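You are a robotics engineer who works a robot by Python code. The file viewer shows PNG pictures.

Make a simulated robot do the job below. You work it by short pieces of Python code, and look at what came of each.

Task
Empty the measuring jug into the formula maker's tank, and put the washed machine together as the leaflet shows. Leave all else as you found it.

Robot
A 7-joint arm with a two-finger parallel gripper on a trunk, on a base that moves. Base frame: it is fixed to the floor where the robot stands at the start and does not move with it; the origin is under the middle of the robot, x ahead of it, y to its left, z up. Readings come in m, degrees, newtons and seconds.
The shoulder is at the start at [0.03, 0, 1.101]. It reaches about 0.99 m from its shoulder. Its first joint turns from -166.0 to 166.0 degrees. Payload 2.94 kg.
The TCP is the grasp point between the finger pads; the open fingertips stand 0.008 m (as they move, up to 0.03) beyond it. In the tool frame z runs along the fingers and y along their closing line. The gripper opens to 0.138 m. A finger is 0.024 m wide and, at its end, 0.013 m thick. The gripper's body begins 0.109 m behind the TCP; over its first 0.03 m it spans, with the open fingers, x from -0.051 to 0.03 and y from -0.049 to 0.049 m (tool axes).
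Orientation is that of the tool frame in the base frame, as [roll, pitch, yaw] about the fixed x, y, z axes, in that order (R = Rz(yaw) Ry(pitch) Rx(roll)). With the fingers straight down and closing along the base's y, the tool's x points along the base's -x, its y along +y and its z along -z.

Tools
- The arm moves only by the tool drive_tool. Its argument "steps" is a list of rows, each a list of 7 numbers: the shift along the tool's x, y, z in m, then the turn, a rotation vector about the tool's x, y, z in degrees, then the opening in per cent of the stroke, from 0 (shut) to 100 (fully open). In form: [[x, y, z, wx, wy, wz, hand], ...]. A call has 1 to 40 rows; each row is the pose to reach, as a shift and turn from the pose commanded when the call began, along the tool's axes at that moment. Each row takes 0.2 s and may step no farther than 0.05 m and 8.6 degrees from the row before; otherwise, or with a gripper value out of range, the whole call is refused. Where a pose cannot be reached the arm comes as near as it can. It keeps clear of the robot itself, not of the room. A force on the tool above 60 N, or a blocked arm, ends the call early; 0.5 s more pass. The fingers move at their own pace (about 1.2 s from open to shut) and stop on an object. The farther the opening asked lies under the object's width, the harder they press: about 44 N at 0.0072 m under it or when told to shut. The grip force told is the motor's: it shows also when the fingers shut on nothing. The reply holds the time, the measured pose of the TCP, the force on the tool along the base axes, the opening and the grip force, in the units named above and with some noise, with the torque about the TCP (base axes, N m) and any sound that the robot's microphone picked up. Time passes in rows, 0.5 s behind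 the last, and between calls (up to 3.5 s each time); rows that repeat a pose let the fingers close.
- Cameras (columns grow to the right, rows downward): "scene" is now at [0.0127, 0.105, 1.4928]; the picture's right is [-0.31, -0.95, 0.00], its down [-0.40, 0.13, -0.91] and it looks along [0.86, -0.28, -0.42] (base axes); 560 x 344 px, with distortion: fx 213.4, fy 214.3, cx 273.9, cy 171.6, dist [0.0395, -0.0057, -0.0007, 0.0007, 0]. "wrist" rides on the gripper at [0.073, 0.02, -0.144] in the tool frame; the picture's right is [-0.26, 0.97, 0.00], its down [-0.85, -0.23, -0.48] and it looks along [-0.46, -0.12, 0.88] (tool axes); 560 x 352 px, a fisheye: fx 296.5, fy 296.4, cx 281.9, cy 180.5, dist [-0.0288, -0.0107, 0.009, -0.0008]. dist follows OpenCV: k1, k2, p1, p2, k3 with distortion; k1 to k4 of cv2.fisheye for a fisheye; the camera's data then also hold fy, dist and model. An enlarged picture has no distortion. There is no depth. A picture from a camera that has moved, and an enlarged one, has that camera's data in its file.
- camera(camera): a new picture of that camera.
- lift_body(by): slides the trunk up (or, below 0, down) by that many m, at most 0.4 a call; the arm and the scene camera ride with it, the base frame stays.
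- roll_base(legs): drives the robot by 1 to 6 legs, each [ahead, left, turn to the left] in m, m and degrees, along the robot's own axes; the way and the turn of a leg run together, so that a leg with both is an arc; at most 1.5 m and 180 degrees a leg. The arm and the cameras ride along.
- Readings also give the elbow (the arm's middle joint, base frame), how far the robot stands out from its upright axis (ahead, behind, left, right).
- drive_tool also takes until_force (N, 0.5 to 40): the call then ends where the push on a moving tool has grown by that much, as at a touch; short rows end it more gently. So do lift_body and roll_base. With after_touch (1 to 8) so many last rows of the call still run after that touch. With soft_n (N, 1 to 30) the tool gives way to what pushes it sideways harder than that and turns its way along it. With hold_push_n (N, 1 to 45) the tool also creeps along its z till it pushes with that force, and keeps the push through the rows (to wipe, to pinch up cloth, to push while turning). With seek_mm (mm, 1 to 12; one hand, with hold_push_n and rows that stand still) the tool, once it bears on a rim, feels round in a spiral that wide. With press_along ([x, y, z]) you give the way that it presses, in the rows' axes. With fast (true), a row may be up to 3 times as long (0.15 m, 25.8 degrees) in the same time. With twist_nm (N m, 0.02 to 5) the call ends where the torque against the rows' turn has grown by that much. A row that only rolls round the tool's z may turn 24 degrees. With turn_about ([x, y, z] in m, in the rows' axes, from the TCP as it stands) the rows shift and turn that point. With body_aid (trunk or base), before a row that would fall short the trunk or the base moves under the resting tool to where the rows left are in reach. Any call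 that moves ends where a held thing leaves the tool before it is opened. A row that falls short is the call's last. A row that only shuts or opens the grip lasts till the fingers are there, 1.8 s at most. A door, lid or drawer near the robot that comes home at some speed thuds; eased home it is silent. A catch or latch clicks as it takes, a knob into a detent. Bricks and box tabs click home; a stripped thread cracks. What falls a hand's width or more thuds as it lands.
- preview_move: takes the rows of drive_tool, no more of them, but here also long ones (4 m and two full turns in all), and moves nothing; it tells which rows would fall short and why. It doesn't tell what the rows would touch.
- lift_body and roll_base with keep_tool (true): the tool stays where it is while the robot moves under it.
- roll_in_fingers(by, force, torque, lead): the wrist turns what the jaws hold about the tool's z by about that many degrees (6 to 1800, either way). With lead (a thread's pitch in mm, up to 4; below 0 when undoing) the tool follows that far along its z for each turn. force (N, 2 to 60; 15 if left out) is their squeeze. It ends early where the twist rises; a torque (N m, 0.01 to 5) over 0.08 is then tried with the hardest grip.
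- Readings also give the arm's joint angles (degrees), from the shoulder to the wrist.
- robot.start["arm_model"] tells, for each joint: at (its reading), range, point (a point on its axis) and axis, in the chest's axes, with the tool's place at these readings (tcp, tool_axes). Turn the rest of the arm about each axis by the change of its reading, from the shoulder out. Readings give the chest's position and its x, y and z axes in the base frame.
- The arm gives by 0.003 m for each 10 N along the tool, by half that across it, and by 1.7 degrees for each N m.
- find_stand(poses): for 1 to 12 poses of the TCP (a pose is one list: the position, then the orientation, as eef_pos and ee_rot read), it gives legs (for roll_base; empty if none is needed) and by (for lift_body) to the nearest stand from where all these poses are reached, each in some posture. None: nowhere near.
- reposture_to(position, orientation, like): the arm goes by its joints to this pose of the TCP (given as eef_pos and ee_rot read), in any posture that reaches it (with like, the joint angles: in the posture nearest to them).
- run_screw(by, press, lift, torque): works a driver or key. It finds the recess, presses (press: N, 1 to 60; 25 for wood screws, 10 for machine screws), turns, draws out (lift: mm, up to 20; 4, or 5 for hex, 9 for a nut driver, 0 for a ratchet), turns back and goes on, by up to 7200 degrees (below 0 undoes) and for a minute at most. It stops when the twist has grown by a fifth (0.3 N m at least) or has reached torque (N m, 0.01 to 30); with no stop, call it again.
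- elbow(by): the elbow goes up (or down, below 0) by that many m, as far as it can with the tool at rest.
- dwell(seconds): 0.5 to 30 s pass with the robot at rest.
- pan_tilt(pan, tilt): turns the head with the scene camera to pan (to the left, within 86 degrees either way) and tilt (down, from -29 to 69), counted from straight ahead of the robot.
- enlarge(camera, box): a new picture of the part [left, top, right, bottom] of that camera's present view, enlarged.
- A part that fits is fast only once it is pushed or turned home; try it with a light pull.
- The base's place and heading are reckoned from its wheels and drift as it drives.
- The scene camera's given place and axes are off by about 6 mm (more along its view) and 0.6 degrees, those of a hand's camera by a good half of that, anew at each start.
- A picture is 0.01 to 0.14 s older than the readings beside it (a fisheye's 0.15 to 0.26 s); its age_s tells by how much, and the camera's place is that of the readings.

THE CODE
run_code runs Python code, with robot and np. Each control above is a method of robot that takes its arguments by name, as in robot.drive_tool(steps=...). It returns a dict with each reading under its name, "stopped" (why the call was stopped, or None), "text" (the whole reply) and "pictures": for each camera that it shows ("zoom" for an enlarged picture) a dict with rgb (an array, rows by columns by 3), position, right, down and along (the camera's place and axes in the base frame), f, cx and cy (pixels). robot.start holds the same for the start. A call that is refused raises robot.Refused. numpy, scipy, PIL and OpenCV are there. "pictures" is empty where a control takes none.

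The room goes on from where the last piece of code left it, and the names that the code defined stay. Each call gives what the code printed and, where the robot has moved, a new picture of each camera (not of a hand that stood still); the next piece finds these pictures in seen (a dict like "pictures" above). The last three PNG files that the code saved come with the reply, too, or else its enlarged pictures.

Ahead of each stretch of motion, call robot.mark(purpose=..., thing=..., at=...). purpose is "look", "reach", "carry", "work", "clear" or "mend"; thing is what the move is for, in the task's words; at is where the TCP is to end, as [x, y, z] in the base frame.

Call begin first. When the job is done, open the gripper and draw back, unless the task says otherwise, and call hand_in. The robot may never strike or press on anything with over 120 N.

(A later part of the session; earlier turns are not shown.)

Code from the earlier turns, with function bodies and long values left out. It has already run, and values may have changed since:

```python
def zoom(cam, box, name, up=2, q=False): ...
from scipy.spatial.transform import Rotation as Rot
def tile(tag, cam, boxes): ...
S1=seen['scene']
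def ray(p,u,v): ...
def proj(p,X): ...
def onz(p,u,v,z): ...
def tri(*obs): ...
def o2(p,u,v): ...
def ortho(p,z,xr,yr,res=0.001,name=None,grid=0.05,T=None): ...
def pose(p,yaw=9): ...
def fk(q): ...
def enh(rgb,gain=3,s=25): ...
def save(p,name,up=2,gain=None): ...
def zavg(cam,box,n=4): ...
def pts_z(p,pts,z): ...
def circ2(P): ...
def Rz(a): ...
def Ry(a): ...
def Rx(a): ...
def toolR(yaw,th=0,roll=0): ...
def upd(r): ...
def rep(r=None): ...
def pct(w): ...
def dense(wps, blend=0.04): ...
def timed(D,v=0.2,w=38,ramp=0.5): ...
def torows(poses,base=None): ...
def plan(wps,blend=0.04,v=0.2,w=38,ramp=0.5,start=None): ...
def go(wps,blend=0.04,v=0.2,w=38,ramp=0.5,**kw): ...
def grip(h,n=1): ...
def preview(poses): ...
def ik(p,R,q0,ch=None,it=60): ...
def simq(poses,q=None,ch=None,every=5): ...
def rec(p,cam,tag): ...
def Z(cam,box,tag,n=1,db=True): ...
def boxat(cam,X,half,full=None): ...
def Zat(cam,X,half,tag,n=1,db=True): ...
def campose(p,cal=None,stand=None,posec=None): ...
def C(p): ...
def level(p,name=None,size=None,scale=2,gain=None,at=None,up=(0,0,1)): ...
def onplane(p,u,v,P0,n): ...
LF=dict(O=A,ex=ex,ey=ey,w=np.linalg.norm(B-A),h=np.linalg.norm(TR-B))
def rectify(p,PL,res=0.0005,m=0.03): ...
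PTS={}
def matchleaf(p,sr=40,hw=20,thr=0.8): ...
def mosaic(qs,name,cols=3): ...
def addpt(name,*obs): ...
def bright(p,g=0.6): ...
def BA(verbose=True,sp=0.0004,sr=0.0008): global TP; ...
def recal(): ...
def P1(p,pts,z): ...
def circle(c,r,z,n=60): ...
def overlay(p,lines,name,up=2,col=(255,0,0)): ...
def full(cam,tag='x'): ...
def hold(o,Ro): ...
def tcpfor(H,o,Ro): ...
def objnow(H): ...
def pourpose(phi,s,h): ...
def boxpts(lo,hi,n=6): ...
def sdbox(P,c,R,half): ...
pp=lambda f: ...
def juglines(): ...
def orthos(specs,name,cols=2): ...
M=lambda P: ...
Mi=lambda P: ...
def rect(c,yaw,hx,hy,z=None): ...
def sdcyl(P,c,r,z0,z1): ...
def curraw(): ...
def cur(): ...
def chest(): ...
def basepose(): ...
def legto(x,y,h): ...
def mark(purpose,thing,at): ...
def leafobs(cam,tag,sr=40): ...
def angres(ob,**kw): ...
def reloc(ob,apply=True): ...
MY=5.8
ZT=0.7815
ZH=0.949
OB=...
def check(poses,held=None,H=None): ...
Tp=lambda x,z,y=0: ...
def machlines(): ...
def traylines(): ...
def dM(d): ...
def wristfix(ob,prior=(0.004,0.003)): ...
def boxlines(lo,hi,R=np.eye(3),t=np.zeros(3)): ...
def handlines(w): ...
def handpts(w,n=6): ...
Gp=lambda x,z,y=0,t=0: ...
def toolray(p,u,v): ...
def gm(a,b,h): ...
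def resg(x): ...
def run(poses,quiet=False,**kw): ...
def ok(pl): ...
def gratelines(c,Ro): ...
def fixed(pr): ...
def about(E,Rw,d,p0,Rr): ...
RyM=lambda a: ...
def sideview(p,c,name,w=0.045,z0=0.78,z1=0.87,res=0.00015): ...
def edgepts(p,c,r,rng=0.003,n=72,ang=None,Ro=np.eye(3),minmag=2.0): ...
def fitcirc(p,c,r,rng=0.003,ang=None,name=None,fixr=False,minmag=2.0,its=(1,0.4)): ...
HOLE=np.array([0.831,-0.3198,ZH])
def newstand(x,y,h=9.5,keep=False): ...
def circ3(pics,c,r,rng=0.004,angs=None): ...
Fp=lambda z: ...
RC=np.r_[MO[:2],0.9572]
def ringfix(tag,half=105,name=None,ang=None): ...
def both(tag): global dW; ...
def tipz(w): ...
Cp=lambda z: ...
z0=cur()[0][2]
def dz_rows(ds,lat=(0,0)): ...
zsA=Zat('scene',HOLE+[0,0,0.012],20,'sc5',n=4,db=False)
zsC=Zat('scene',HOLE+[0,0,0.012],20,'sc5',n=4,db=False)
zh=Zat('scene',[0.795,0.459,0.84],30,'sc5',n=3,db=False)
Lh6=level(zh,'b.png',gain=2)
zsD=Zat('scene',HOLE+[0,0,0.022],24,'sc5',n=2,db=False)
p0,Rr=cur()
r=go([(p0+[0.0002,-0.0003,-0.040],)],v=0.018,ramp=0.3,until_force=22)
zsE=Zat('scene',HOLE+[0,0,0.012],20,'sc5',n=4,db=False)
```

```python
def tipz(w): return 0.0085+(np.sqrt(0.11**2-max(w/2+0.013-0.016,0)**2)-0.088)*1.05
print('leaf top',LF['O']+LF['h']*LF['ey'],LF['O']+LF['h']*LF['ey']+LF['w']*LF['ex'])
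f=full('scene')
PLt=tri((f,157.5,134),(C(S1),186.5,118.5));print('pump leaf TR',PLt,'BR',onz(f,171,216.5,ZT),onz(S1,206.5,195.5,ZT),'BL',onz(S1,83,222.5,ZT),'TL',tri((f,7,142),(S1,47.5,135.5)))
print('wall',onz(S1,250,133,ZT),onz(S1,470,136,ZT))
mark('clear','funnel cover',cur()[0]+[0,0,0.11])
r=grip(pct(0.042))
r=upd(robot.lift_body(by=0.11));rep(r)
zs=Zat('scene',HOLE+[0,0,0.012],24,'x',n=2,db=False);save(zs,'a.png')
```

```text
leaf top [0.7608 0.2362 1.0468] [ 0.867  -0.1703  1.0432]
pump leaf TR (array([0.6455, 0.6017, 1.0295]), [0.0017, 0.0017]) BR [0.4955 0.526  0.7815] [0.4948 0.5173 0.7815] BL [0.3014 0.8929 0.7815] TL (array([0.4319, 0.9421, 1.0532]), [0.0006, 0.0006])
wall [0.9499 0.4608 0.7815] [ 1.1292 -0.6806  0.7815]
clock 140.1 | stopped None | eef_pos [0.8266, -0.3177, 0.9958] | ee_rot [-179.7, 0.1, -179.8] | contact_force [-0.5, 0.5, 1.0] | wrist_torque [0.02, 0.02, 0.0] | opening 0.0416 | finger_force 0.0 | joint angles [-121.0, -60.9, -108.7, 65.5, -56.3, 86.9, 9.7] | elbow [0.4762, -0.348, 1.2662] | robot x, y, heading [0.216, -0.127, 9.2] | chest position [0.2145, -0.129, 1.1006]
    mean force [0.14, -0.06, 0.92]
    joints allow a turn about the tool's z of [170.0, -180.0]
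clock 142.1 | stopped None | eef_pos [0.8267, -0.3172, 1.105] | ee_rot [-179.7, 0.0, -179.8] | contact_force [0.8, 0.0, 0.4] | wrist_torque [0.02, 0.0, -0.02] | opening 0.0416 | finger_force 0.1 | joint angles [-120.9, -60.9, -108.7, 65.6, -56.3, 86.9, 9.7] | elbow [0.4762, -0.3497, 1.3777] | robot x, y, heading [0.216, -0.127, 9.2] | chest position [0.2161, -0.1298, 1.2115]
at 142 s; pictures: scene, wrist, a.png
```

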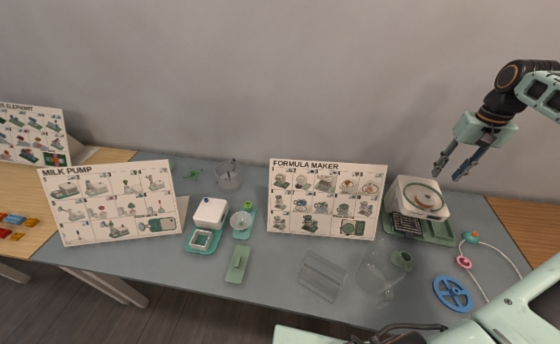

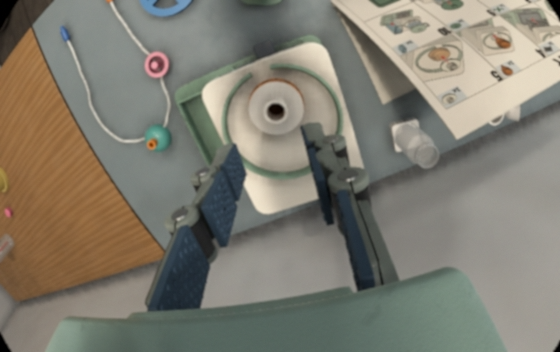

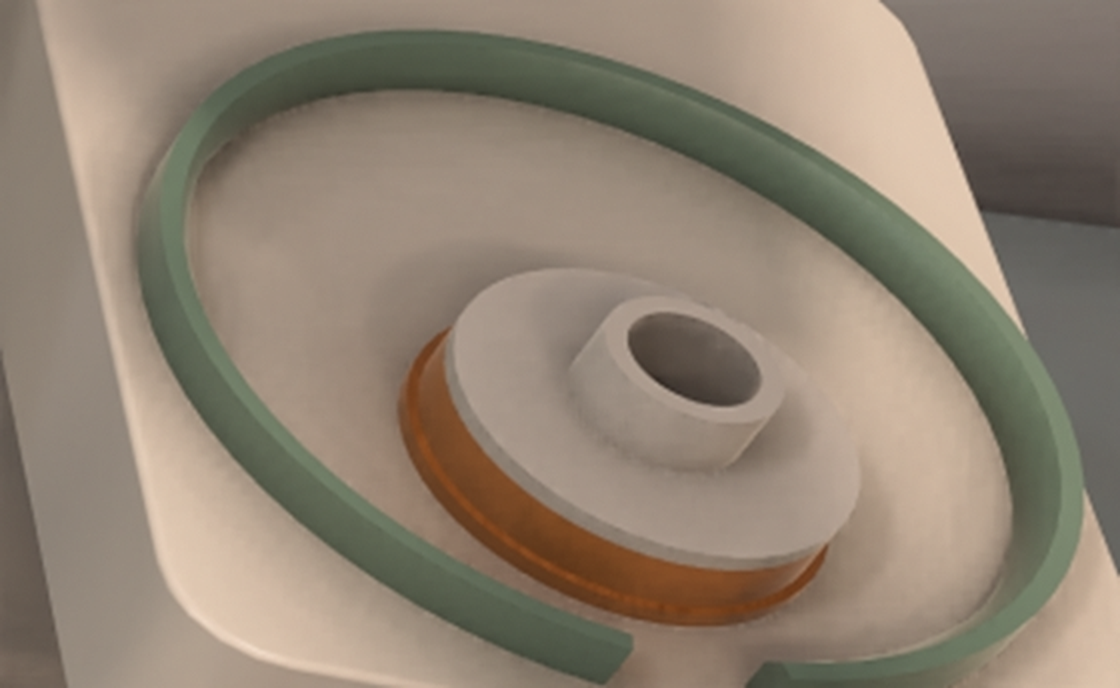

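```python
both('r0');zr=Zat('wrist',RC,72,'r0',n=2,db=False)
_=ortho(C(zr),0.9572,(-0.08,0.075),(-0.075,0.075),0.00016,'a.png',0.01,M)
PLO=np.array([0.3014,0.8929,ZT]);ex=np.array([0.495,0.52,ZT])-PLO;ex/=np.linalg.norm(ex);ey=np.cross([0,0,1],ex)*0.53+np.array([0,0,0.848])
OB['pleaf']=lambda P:sdbox(P,PLO+0.21*PLex+0.152*PLey,np.array([PLex,PLey,np.cross(PLex,PLey)]).T,[0.213,0.157,0.008]);PLex,PLey=ex,ey
print(PLO+0.42*ex+0.305*ey,PLO+0.305*ey)
OB['wall']=lambda P:1.008-P[:,:2]@np.array([0.988,0.155])
HOP=np.r_[PTS['shaft'][:2],0.884];Rh=toolR(-38,0);Gh=HOP+[0,0,-0.026+tipz(0.116)]
mark('reach','powder container',Gh)
pl=plan([([0.78,-0.22,1.125],toolR(-8,0),50),([0.76,0.09,1.12],Rh,100)],blend=0.06,v=0.22)
check(pl)
if ok(pl):
    r=run(pl)
    r=newstand(0.168,0.21,9.2)
    reloc(leafobs('scene','s6'))
    pl=plan([(Gh+[0,0,0.13],Rh),(Gh+[0,0,0.045],Rh)],blend=0.05,v=0.16);check(pl)
    if ok(pl+[(Gh,Rh,100)]): r=run(pl)
```

```text
n 103 cam [0.9 0.2 1. ] [-0.09 -0.09  0.1 ] true-minus-read at tcp mm [1.2 0.1 1.1] rms 0.31
n 68 cam [-1.  -1.5  0.2] [ 0.05 -0.04  0.08] true-minus-read at tcp mm [-0.3 -0.2  0.3] rms 0.31
[0.6384 0.5946 1.0401] [0.4449 0.9674 1.0401]
13 rows {}
wrist dist 0.555..0.628 every row is in reach
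clock 145.1 | stopped None | eef_pos [0.7601, 0.0911, 1.1229] | ee_rot [-179.8, -0.3, 141.8] | contact_force [0.0, -0.1, -0.7] | wrist_torque [-0.04, -0.01, -0.02] | opening 0.1363 | finger_force 0.0 | joint angles [-155.9, -49.1, -114.1, 80.0, -44.3, 79.2, 89.5] | elbow [0.5225, -0.167, 1.4363] | robot x, y, heading [0.216, -0.127, 9.2] | chest position [0.2162, -0.1298, 1.2115]
    joints allow a turn about the tool's z of [90.0, -270.0]
clock 148.5 | stopped None | eef_pos [0.7074, 0.425, 1.1227] | ee_rot [-179.9, -0.2, 142.1] | contact_force [0.1, -0.2, 0.8] | wrist_torque [-0.04, 0.01, -0.01] | opening 0.1363 | finger_force 0.1 | joint angles [-155.9, -49.0, -114.1, 80.1, -44.3, 79.1, 89.5] | elbow [0.4734, 0.1651, 1.4375] | robot x, y, heading [0.1635, 0.2024, 9.3] | chest position [0.1646, 0.2031, 1.2119]
n 47 stand [0.0023 0.0041 0.044 ] rms mm 0.35 shift at machine [0.0025 0.0047]
10 rows {('hand', 'hopper'): (0.0285, 9)}
wrist dist 0.589..0.651 would fall short: row 11 (row 11: joint 1, 2 at its end (1 is at the shoulder); short by 0.034 m and 0.0 degrees; another posture of the arm reaches the last pose; with body_aid the robot looks for a place from which the rows are in reach)
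at 149 s; pictures: scene, wrist, a.png
```

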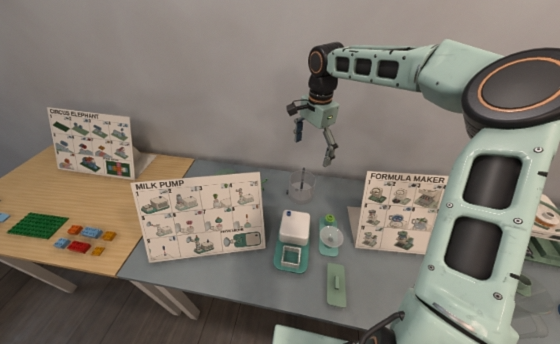

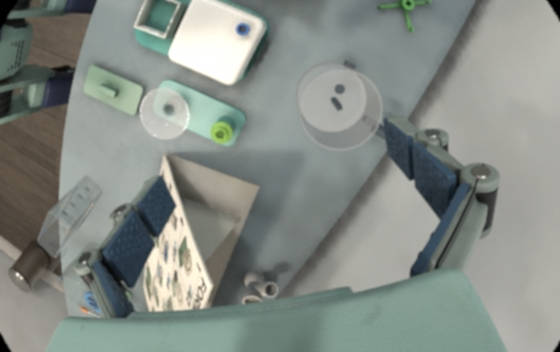

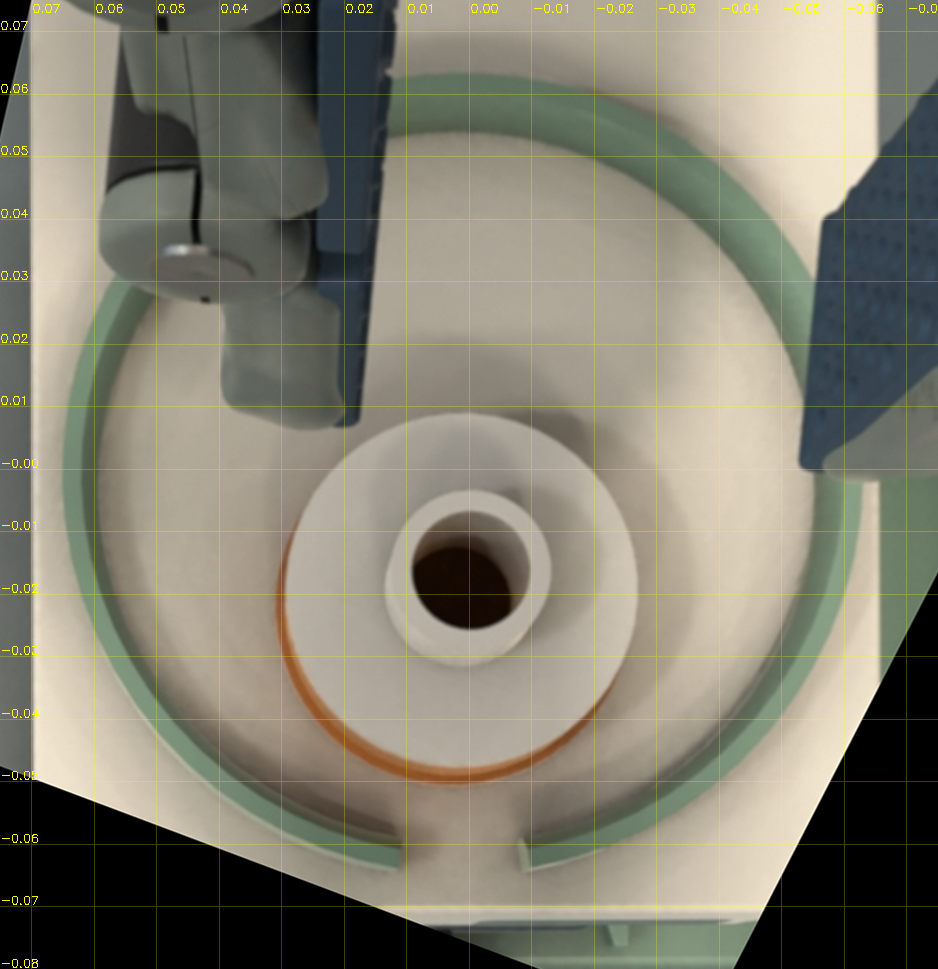

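```python
for d in (0.04,0.08,0.12):
    s=Rz(9.3)@[0,-d,0]
    pl=plan([(Gh+s+[0,0,0.13],Rh),(Gh+s-[0,0,0.01],Rh)],blend=0.05,v=0.16);print(d,end=' ');ok(pl)
_=simq(pl,every=20)
W8={n:Z('wrist',b,'h0',n=2,db=False) for n,b in dict(hop=[288,50,400,160],stir=[372,0,440,45]).items()}
_=ortho(C(W8['hop']),0.8119,(0.71,0.9),(0.38,0.55),0.0002,'a.png',0.01)
zs=Zat('scene',[0.79,0.66,0.8],26,'s6',n=2,db=False);save(zs,'b.png')
```

```text
0.04 wrist dist 0.589..0.645 every row is in reach
0.08 wrist dist 0.588..0.639 every row is in reach
0.12 wrist dist 0.588..0.636 every row is in reach
0 [0.713 0.427 1.119] [-156.  -49. -114.   80.  -45.   79.   89.] err 0.0000 elb [0.48 0.17 1.44]
12 [0.815 0.341 0.864] [-157.  -77. -127.   65.  -59.   64.   78.] err 0.0000 elb [0.55 0.16 1.27]
at 149 s; pictures: scene, wrist, a.png, b.png
```

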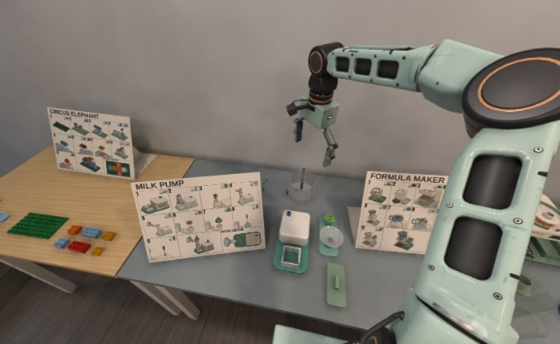

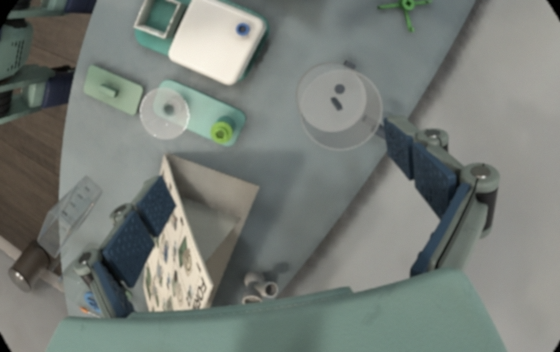

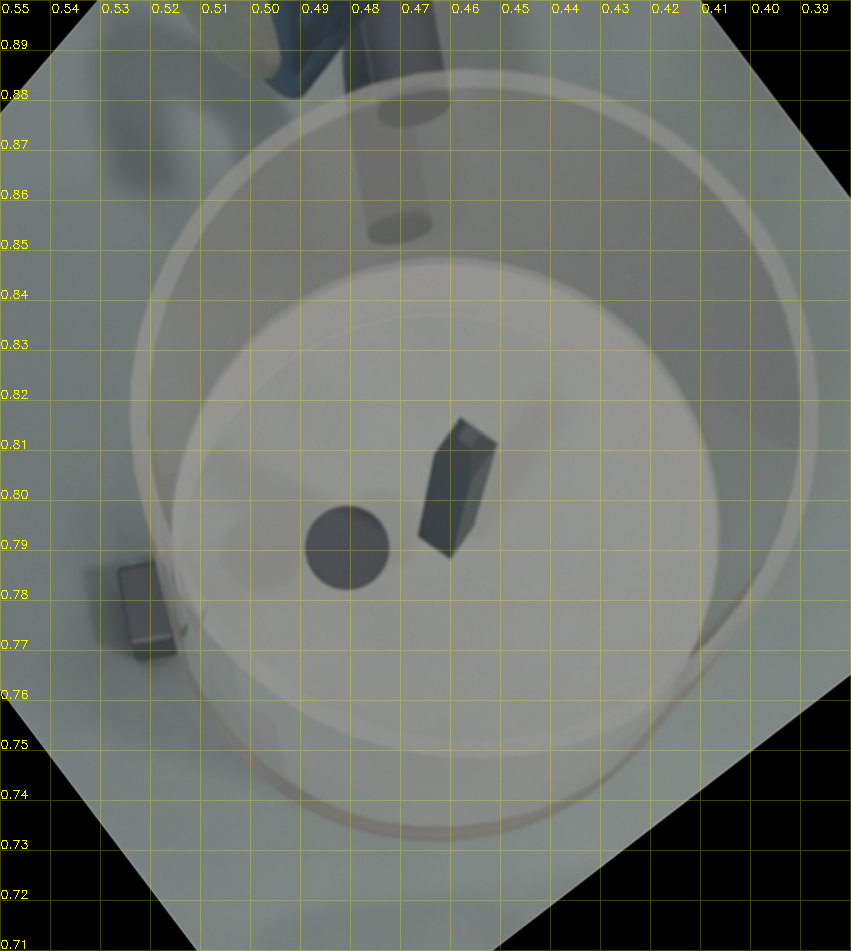

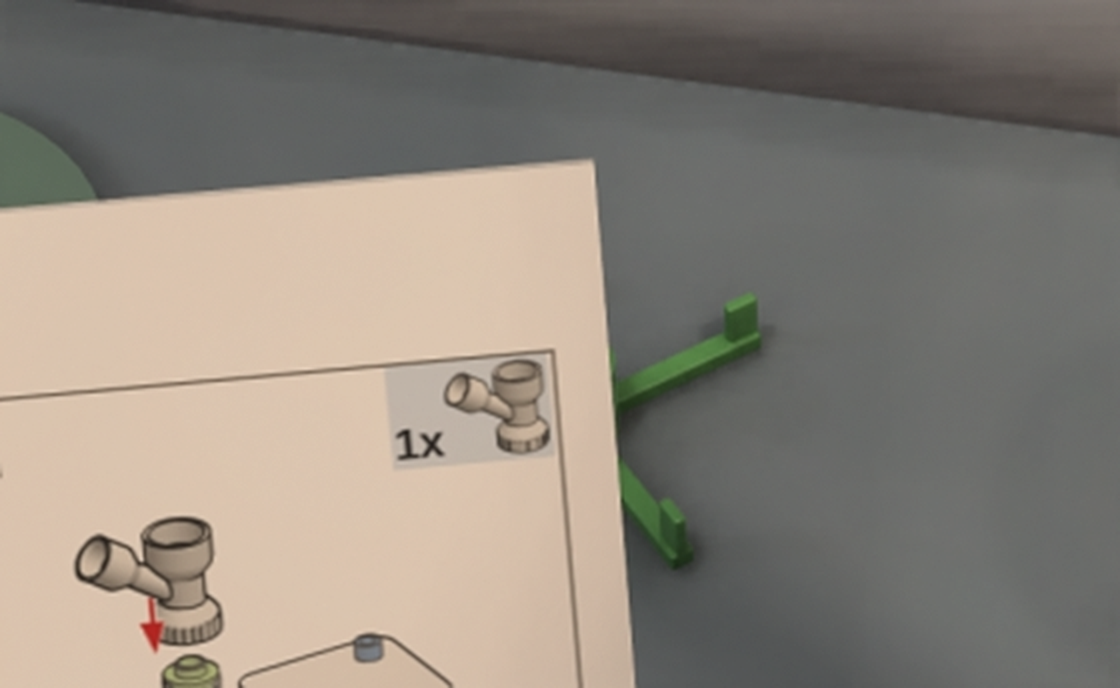

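```python
r=newstand(0.157,0.29,9.3,True)
reloc(leafobs('scene','s7'))
pl=plan([(Gh+[0,0,0.13],Rh),(Gh+[0,0,0.045],Rh)],blend=0.05,v=0.16);check(pl)
if ok(pl+[(Gh,Rh,100)]):
    r=run(pl)
    z=Z('wrist',[150,20,400,290],'h1',n=3,db=False);z['rgb']=enh(z['rgb'],2)
    c1,r1=fitcirc(z,HOP,0.0578,0.003,minmag=1,name='a.png');print(c1-HOP)
    c2,r2=fitcirc(z,PTS['hophole'],0.0085,0.004,minmag=1);print(c2-PTS['hophole'])
```

```text
clock 151.0 | stopped None | eef_pos [0.7064, 0.4189, 1.1217] | ee_rot [180.0, -0.3, 142.0] | contact_force [-0.6, 0.6, -0.6] | wrist_torque [0.02, -0.01, 0.01] | opening 0.1363 | finger_force 0.1 | joint angles [-144.2, -47.3, -112.1, 84.9, -44.0, 77.6, 82.3] | elbow [0.4436, 0.1951, 1.4455] | robot x, y, heading [0.1583, 0.279, 9.3] | chest position [0.1558, 0.2829, 1.2115]
n 52 stand [0.0029 0.0049 0.0557] rms mm 0.32 shift at machine [0.0032 0.0057]
10 rows {('hand', 'hopper'): (0.0285, 9)}
wrist dist 0.570..0.633 every row is in reach
clock 153.3 | stopped None | eef_pos [0.7934, 0.456, 0.9174] | ee_rot [-179.9, -0.3, 142.0] | contact_force [-1.0, 0.7, 0.1] | wrist_torque [0.0, 0.01, 0.01] | opening 0.1363 | finger_force 0.1 | joint angles [-160.0, -72.1, -125.1, 66.0, -56.8, 68.2, 80.8] | elbow [0.532, 0.2495, 1.3025] | robot x, y, heading [0.1583, 0.2792, 9.3] | chest position [0.1558, 0.2832, 1.2115]
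    joints allow a turn about the tool's z of [90.0, -250.0]
circle [0.7944 0.4595 0.884 ] r 0.0570 inl 65 / 69
[-0.001   0.0004  0.    ]
circle [0.7913 0.4789 0.8119] r 0.0082 inl 72 / 72
[-0.0002  0.0002  0.    ]
at 153 s; pictures: scene, wrist, a.png
```

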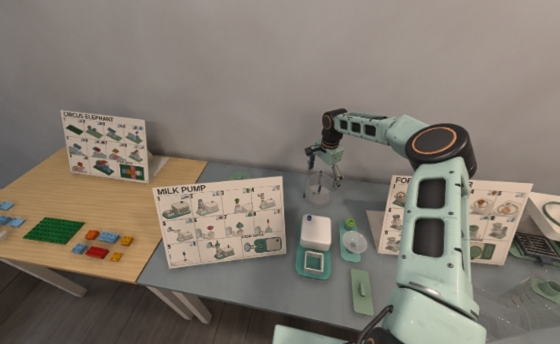

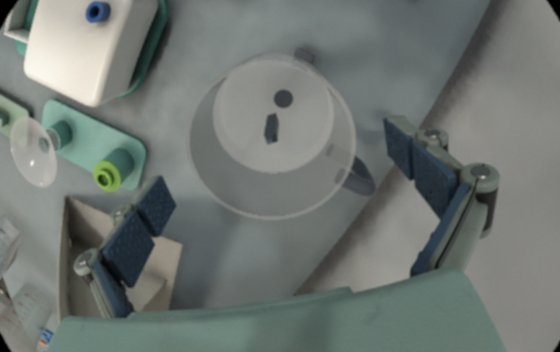

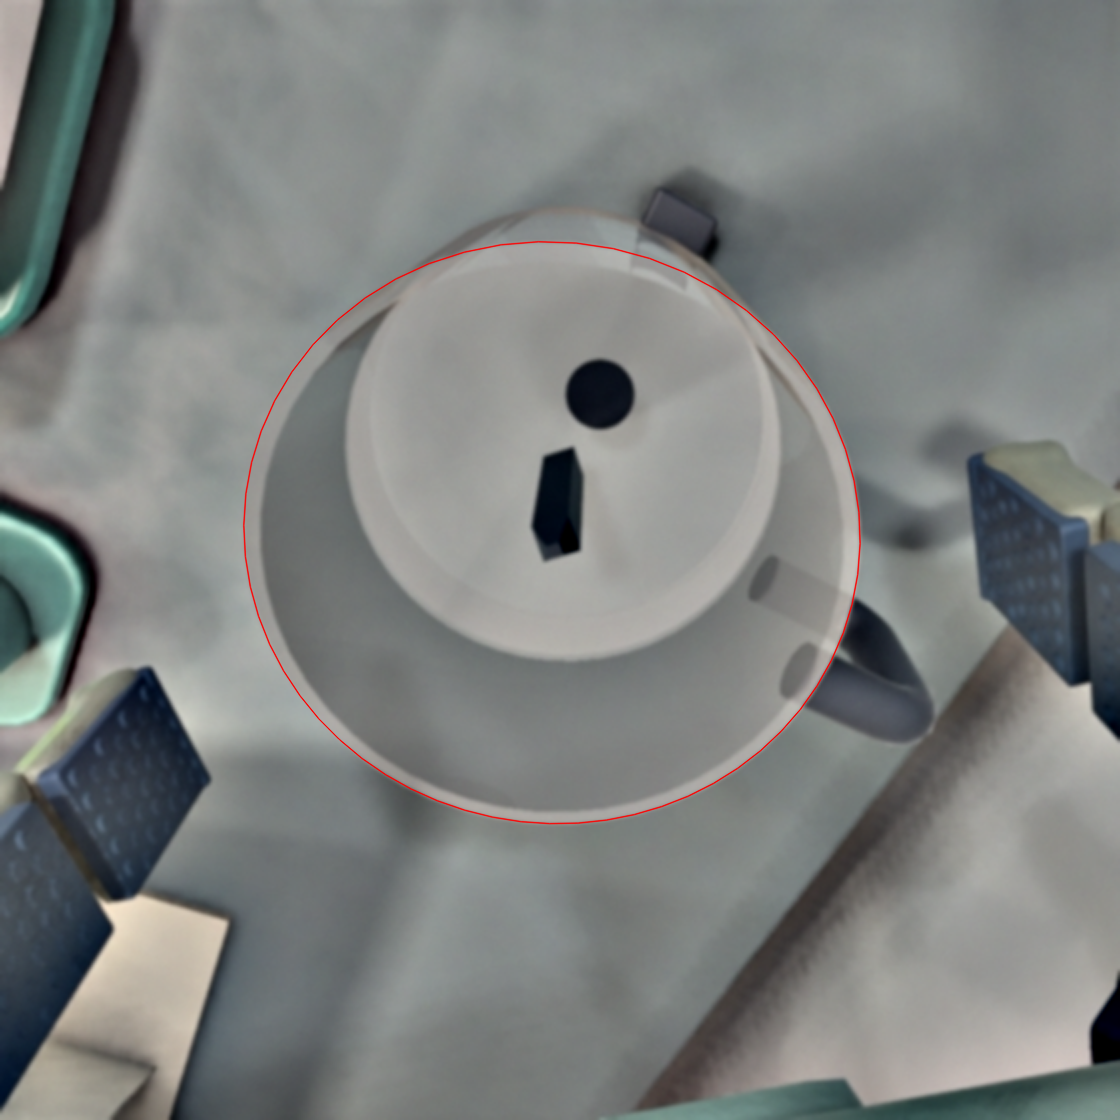

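```python
Gh=np.array([0.7948,0.4592,0.874])
r=go([(Gh,Rh,100)],v=0.07)
e=cur()[0]-Gh;print(e)
if np.linalg.norm(e)<0.005 and r['contact_force'][2]<3:
    r=grip(pct(0.107))
z=Z('wrist',[150,20,400,290],'h2',n=3,db=False);save(z,'a.png',gain=2)
```

```text
clock 154.7 | stopped None | eef_pos [0.7946, 0.4528, 0.8764] | ee_rot [-180.0, 0.5, 142.0] | contact_force [-0.1, 0.0, 0.1] | wrist_torque [0.02, 0.01, 0.01] | opening 0.1363 | finger_force 0.0 | joint angles [-160.7, -75.4, -127.0, 65.8, -59.2, 64.6, 81.8] | elbow [0.5387, 0.2519, 1.2815] | robot x, y, heading [0.1583, 0.2792, 9.3] | chest position [0.1558, 0.2831, 1.2115]
    joints allow a turn about the tool's z of [90.0, -250.0]
[ 0.0023 -0.0007  0.0024]
clock 156.2 | stopped None | eef_pos [0.7936, 0.4541, 0.8769] | ee_rot [-179.9, 0.6, 142.0] | contact_force [-0.1, -0.4, 2.4] | wrist_torque [0.1, 0.06, -0.02] | opening 0.1155 | finger_force 42.9 | joint angles [-160.8, -75.4, -127.0, 65.7, -59.2, 64.7, 81.9] | elbow [0.5383, 0.2544, 1.2809] | robot x, y, heading [0.1583, 0.2792, 9.3] | chest position [0.1556, 0.2831, 1.2115]
    mean force [-0.08, -0.38, 1.16]
    joints allow a turn about the tool's z of [90.0, -250.0]
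at 156 s; pictures: scene, wrist, a.png
```

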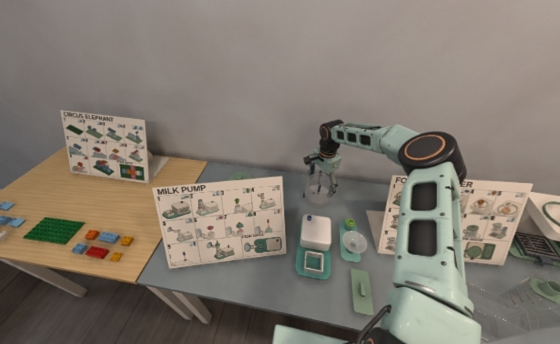

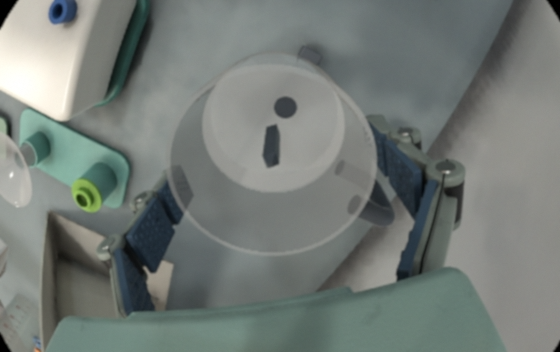

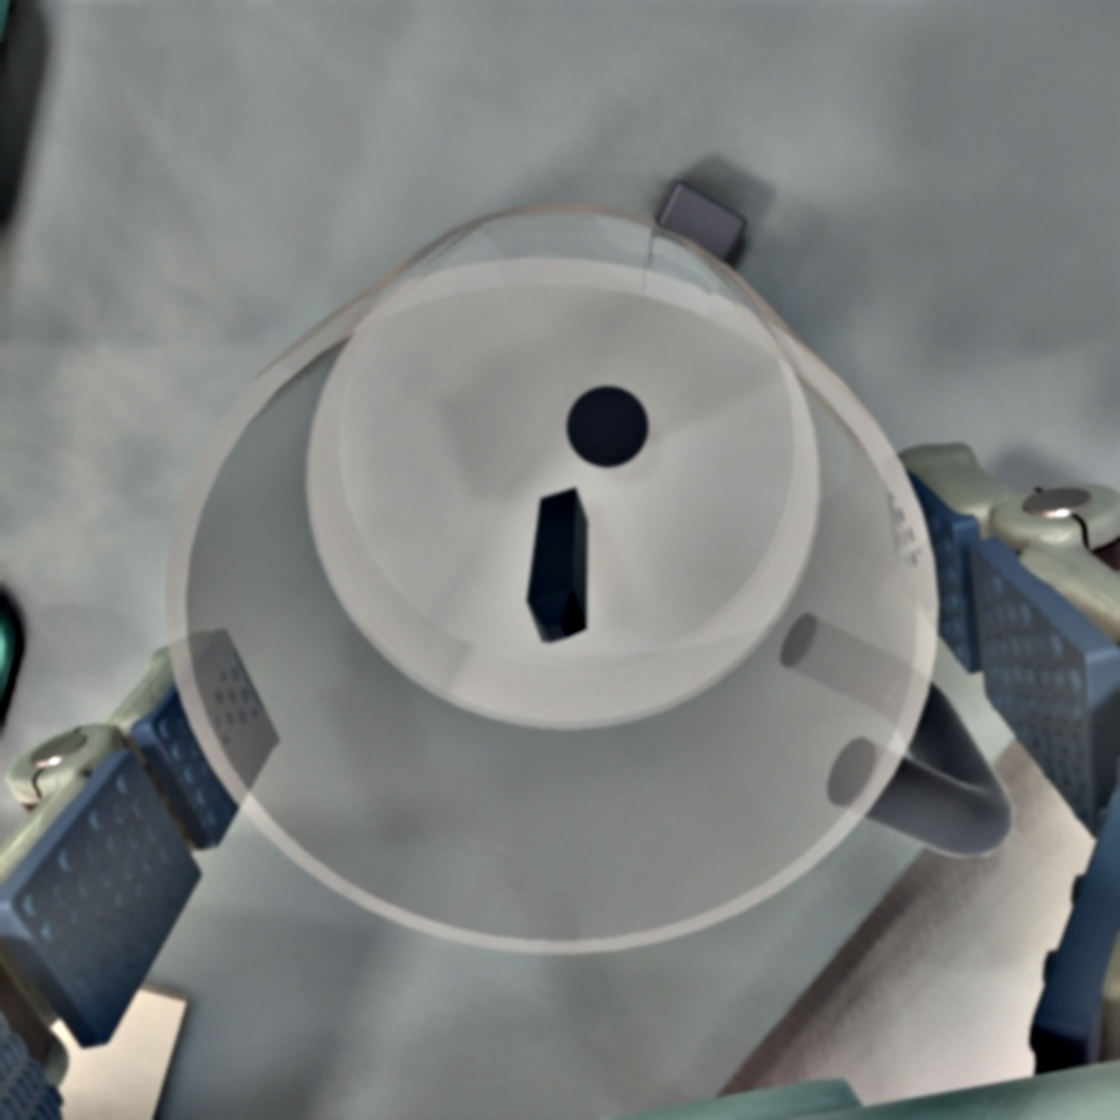

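```python
z['rgb']=enh(z['rgb'],2)
c1,r1=fitcirc(z,HOP-[0,0,0.001],0.0575,0.003,minmag=1);c3,r3=fitcirc(z,np.r_[HOP[:2],0.8119],0.0547,0.003,minmag=1)
lug=pts_z(z,[(678,181),(747,223)],0.7935);print(lug,np.degrees(np.arctan2(*(lug.mean(0)-c3)[1::-1])))
HH=hold(np.r_[c3[:2],ZT],Rz(np.degrees(np.arctan2(*(lug.mean(0)-c3)[1::-1]))-180))
OB.pop('hopper');OB['cover']=lambda P:sdcyl(P,HOLE[:2],0.029,0.94,0.977)
hpts=np.concatenate([circle((0,0),0.058,z_,24) for z_ in (0,0.05,0.102)]+[boxpts([-.007,0.055,0.035],[.007,0.09,0.1],4),boxpts([-.067,-.008,0],[-.055,.008,0.012],3)])
p0,Rr=cur()
Hp=lambda x,y,z,a=0:fixed(tcpfor(HH,M([x,y,z]),Rz(MY+a)))
dW=np.zeros(3)
mark('carry','powder container',Hp(0,0,ZH)[0])
pl=plan([(p0+[-0.003,0,0.15],),([0.62,0.40,1.08],toolR(-5,0)),([0.595,0.17,1.095],toolR(38,0))],blend=[0.05,0.09],v=0.2)
check(pl,hpts,HH)
s=np.r_[np.array([0.232,-0.17])-basepose()[:2],0]
check([(pl[-1][0]+s*t,pl[-1][1],84) for t in np.linspace(0,1,12)],hpts,HH)
if ok(pl):
    r=run(pl)
    r=newstand(0.232,-0.17,9.3)
    reloc(leafobs('scene','s8'))
```

```text
circle [0.7954 0.4599 0.883 ] r 0.0586 inl 68 / 69
circle [0.7948 0.4606 0.8119] r 0.0546 inl 59 / 68
[[0.7762 0.5248 0.7935]
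 [0.7924 0.5272 0.7935]] 99.13926117486957
17 rows {}
12 rows {}
wrist dist 0.444..0.632 every row is in reach
clock 160.0 | stopped None | eef_pos [0.592, 0.1616, 1.0926] | ee_rot [180.0, 0.0, -142.3] | contact_force [0.0, 0.1, 0.6] | wrist_torque [-0.02, 0.01, -0.04] | opening 0.1155 | finger_force 43.2 | joint angles [-92.8, -55.8, -88.5, 112.2, -57.3, 78.9, -6.5] | elbow [0.2786, 0.0047, 1.4129] | robot x, y, heading [0.1583, 0.2792, 9.3] | chest position [0.156, 0.2832, 1.2111]
    joints allow a turn about the tool's z of [210.0, -170.0]
clock 164.4 | stopped None | eef_pos [0.6599, -0.2929, 1.0926] | ee_rot [179.8, 0.0, -142.7] | contact_force [-0.1, -0.5, -2.0] | wrist_torque [0.03, -0.01, 0.0] | opening 0.1155 | finger_force 43.0 | joint angles [-92.8, -55.8, -88.5, 112.2, -57.3, 78.9, -6.4] | elbow [0.35, -0.4455, 1.4142] | robot x, y, heading [0.2234, -0.167, 8.9] | chest position [0.2257, -0.1681, 1.2105]
n 64 stand [ 0.0019 -0.0036  0.0483] rms mm 0.32 shift at machine [ 0.0022 -0.0029]
at 164 s; pictures: scene, wrist, 700_zoom.png, 701_zoom.png, 702_zoom.png
```

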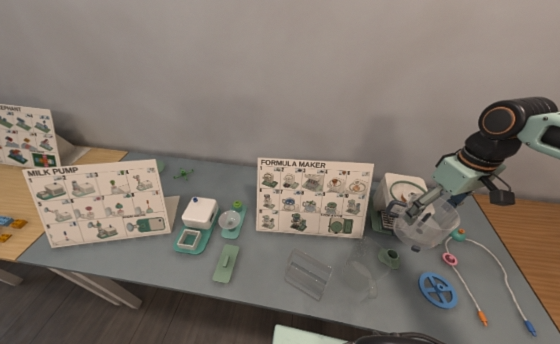

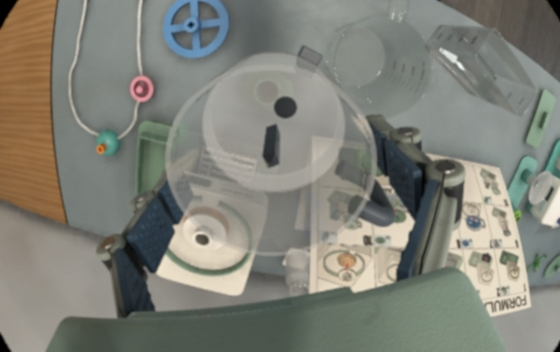

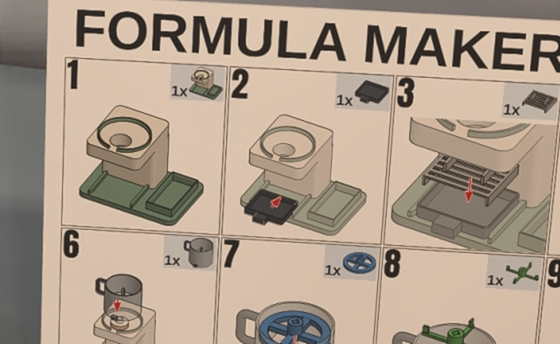

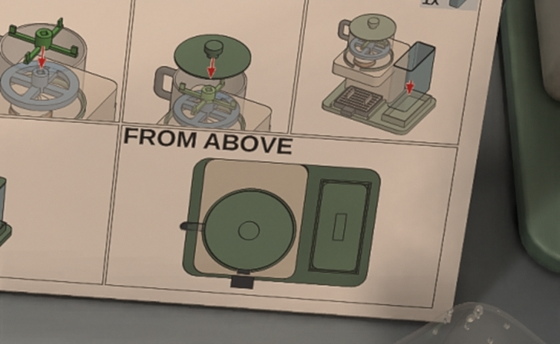

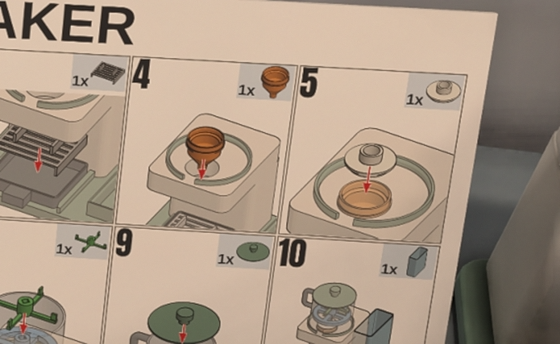

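```python
pl=plan([Hp(0,0,0.999),Hp(0,0,0.971)],blend=0.018,v=0.13)
check(pl,hpts,HH)
if ok(pl+[Hp(0,0,0.94)+(80,)]):
    r=run(pl)
    both('h3');o,Ro=objnow(HH);o=o+dW;print('kin',Mi(o),Rot.from_matrix(Rz(-MY)@Ro).as_euler('xyz',degrees=True))
    z=Z('wrist',[175,20,375,220],'h3',n=3,db=False);zs=Zat('scene',o+[0,0,0.04],42,'sh3',n=3,db=False)
    L=[circle(RC,0.0643,RC[2]),o+circle((0,0),0.058,0)@Ro.T,o+circle((0,0),0.0547,0.0304)@Ro.T,o+rect([-0.0625,0,0.012],0,0.004,0.008)@Ro.T,o+circle((0,0),0.058,0.103)@Ro.T]
    _=overlay(z,L,'a.png');_=overlay(zs,L,'b.png')
```

```text
11 rows {('part', 'head'): (0.0135, 10), ('part', 'cover'): (0.0039, 9), ('part', 'leaf'): (0.0495, 10)}
wrist dist 0.457..0.630 every row is in reach
clock 167.0 | stopped None | eef_pos [0.8517, -0.3162, 1.0668] | ee_rot [-179.6, 0.8, -131.3] | contact_force [-0.1, -0.1, -1.6] | wrist_torque [-0.01, -0.02, 0.0] | opening 0.1155 | finger_force 43.0 | joint angles [-123.1, -67.7, -102.6, 68.2, -64.5, 86.5, -31.8] | elbow [0.5042, -0.3911, 1.3394] | robot x, y, heading [0.2233, -0.1667, 8.9] | chest position [0.2269, -0.1679, 1.2108]
    joints allow a turn about the tool's z of [220.0, -140.0]
n 99 cam [0.2 1.6 2.4] [ 0.01 -0.04 -0.  ] true-minus-read at tcp mm [0.3 1.6 2.4] rms 0.34
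n 67 cam [-0.7 -0.3 -0.2] [ 0.05 -0.05 -0.02] true-minus-read at tcp mm [-0.3 -0.1  0. ] rms 0.32
kin [ 0.0008 -0.0002  0.9738] [-0.0835 -0.3507  0.0284]
at 167 s; pictures: scene, wrist, a.png, b.png
```

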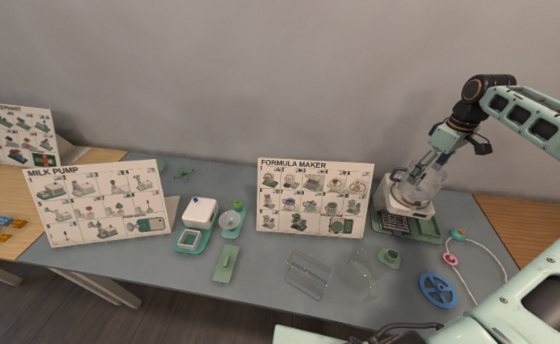

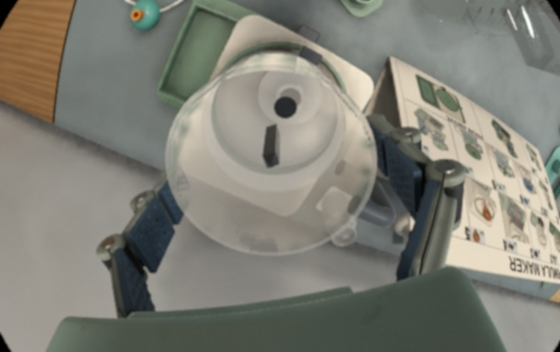

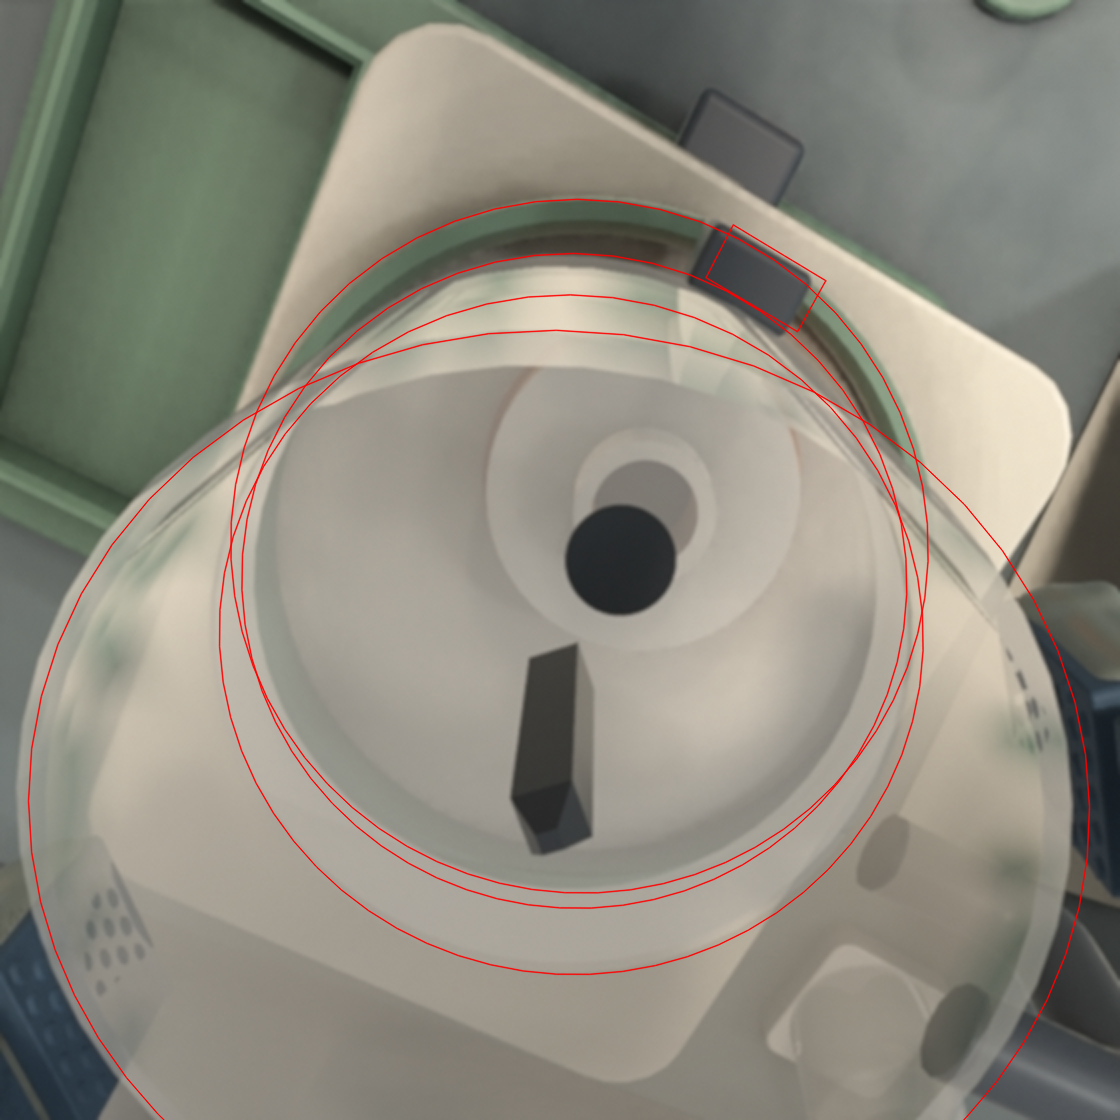

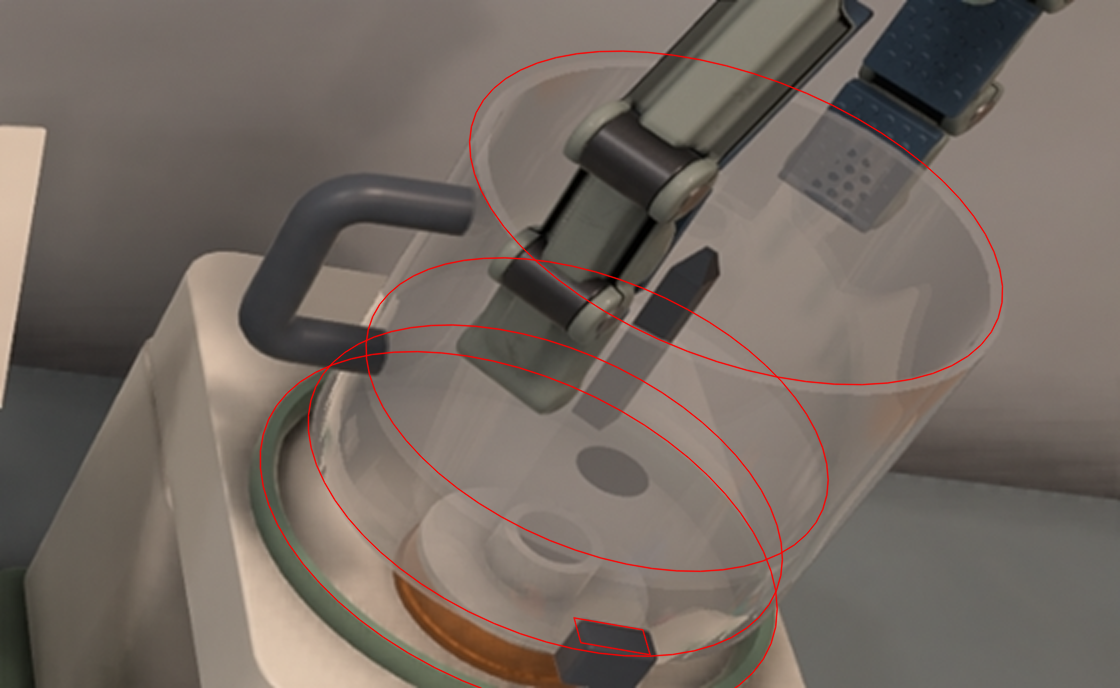

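```python
zl=Z('wrist',[258,38,338,128],'h3',n=3,db=False);zsl=Zat('scene',M([-0.05,0,0.975]),17,'sh3',n=4,db=False)
save(zl,'a.png');save(zsl,'b.png')
Xh,e=tri(o2(C(z),621,559.5),o2(C(zs),613,471));print('hole',Mi(Xh),e)
Xs,e=tri(o2(z,546,841),o2(zs,712,249));print('shaft',Mi(Xs),e)
Xk,e=tri(o2(z,645.5,511),o2(zs,556,537));print('knob',Mi(Xk),e)
```

```text
hole [-0.0188 -0.002   1.0015] [0.0007, 0.0007]
shaft [ 0.0009 -0.0022  1.0633] [0.0007, 0.0007]
knob [-0.0219  0.0014  0.9769] [0.0001, 0.0001]
at 167 s; pictures: a.png, b.png
```

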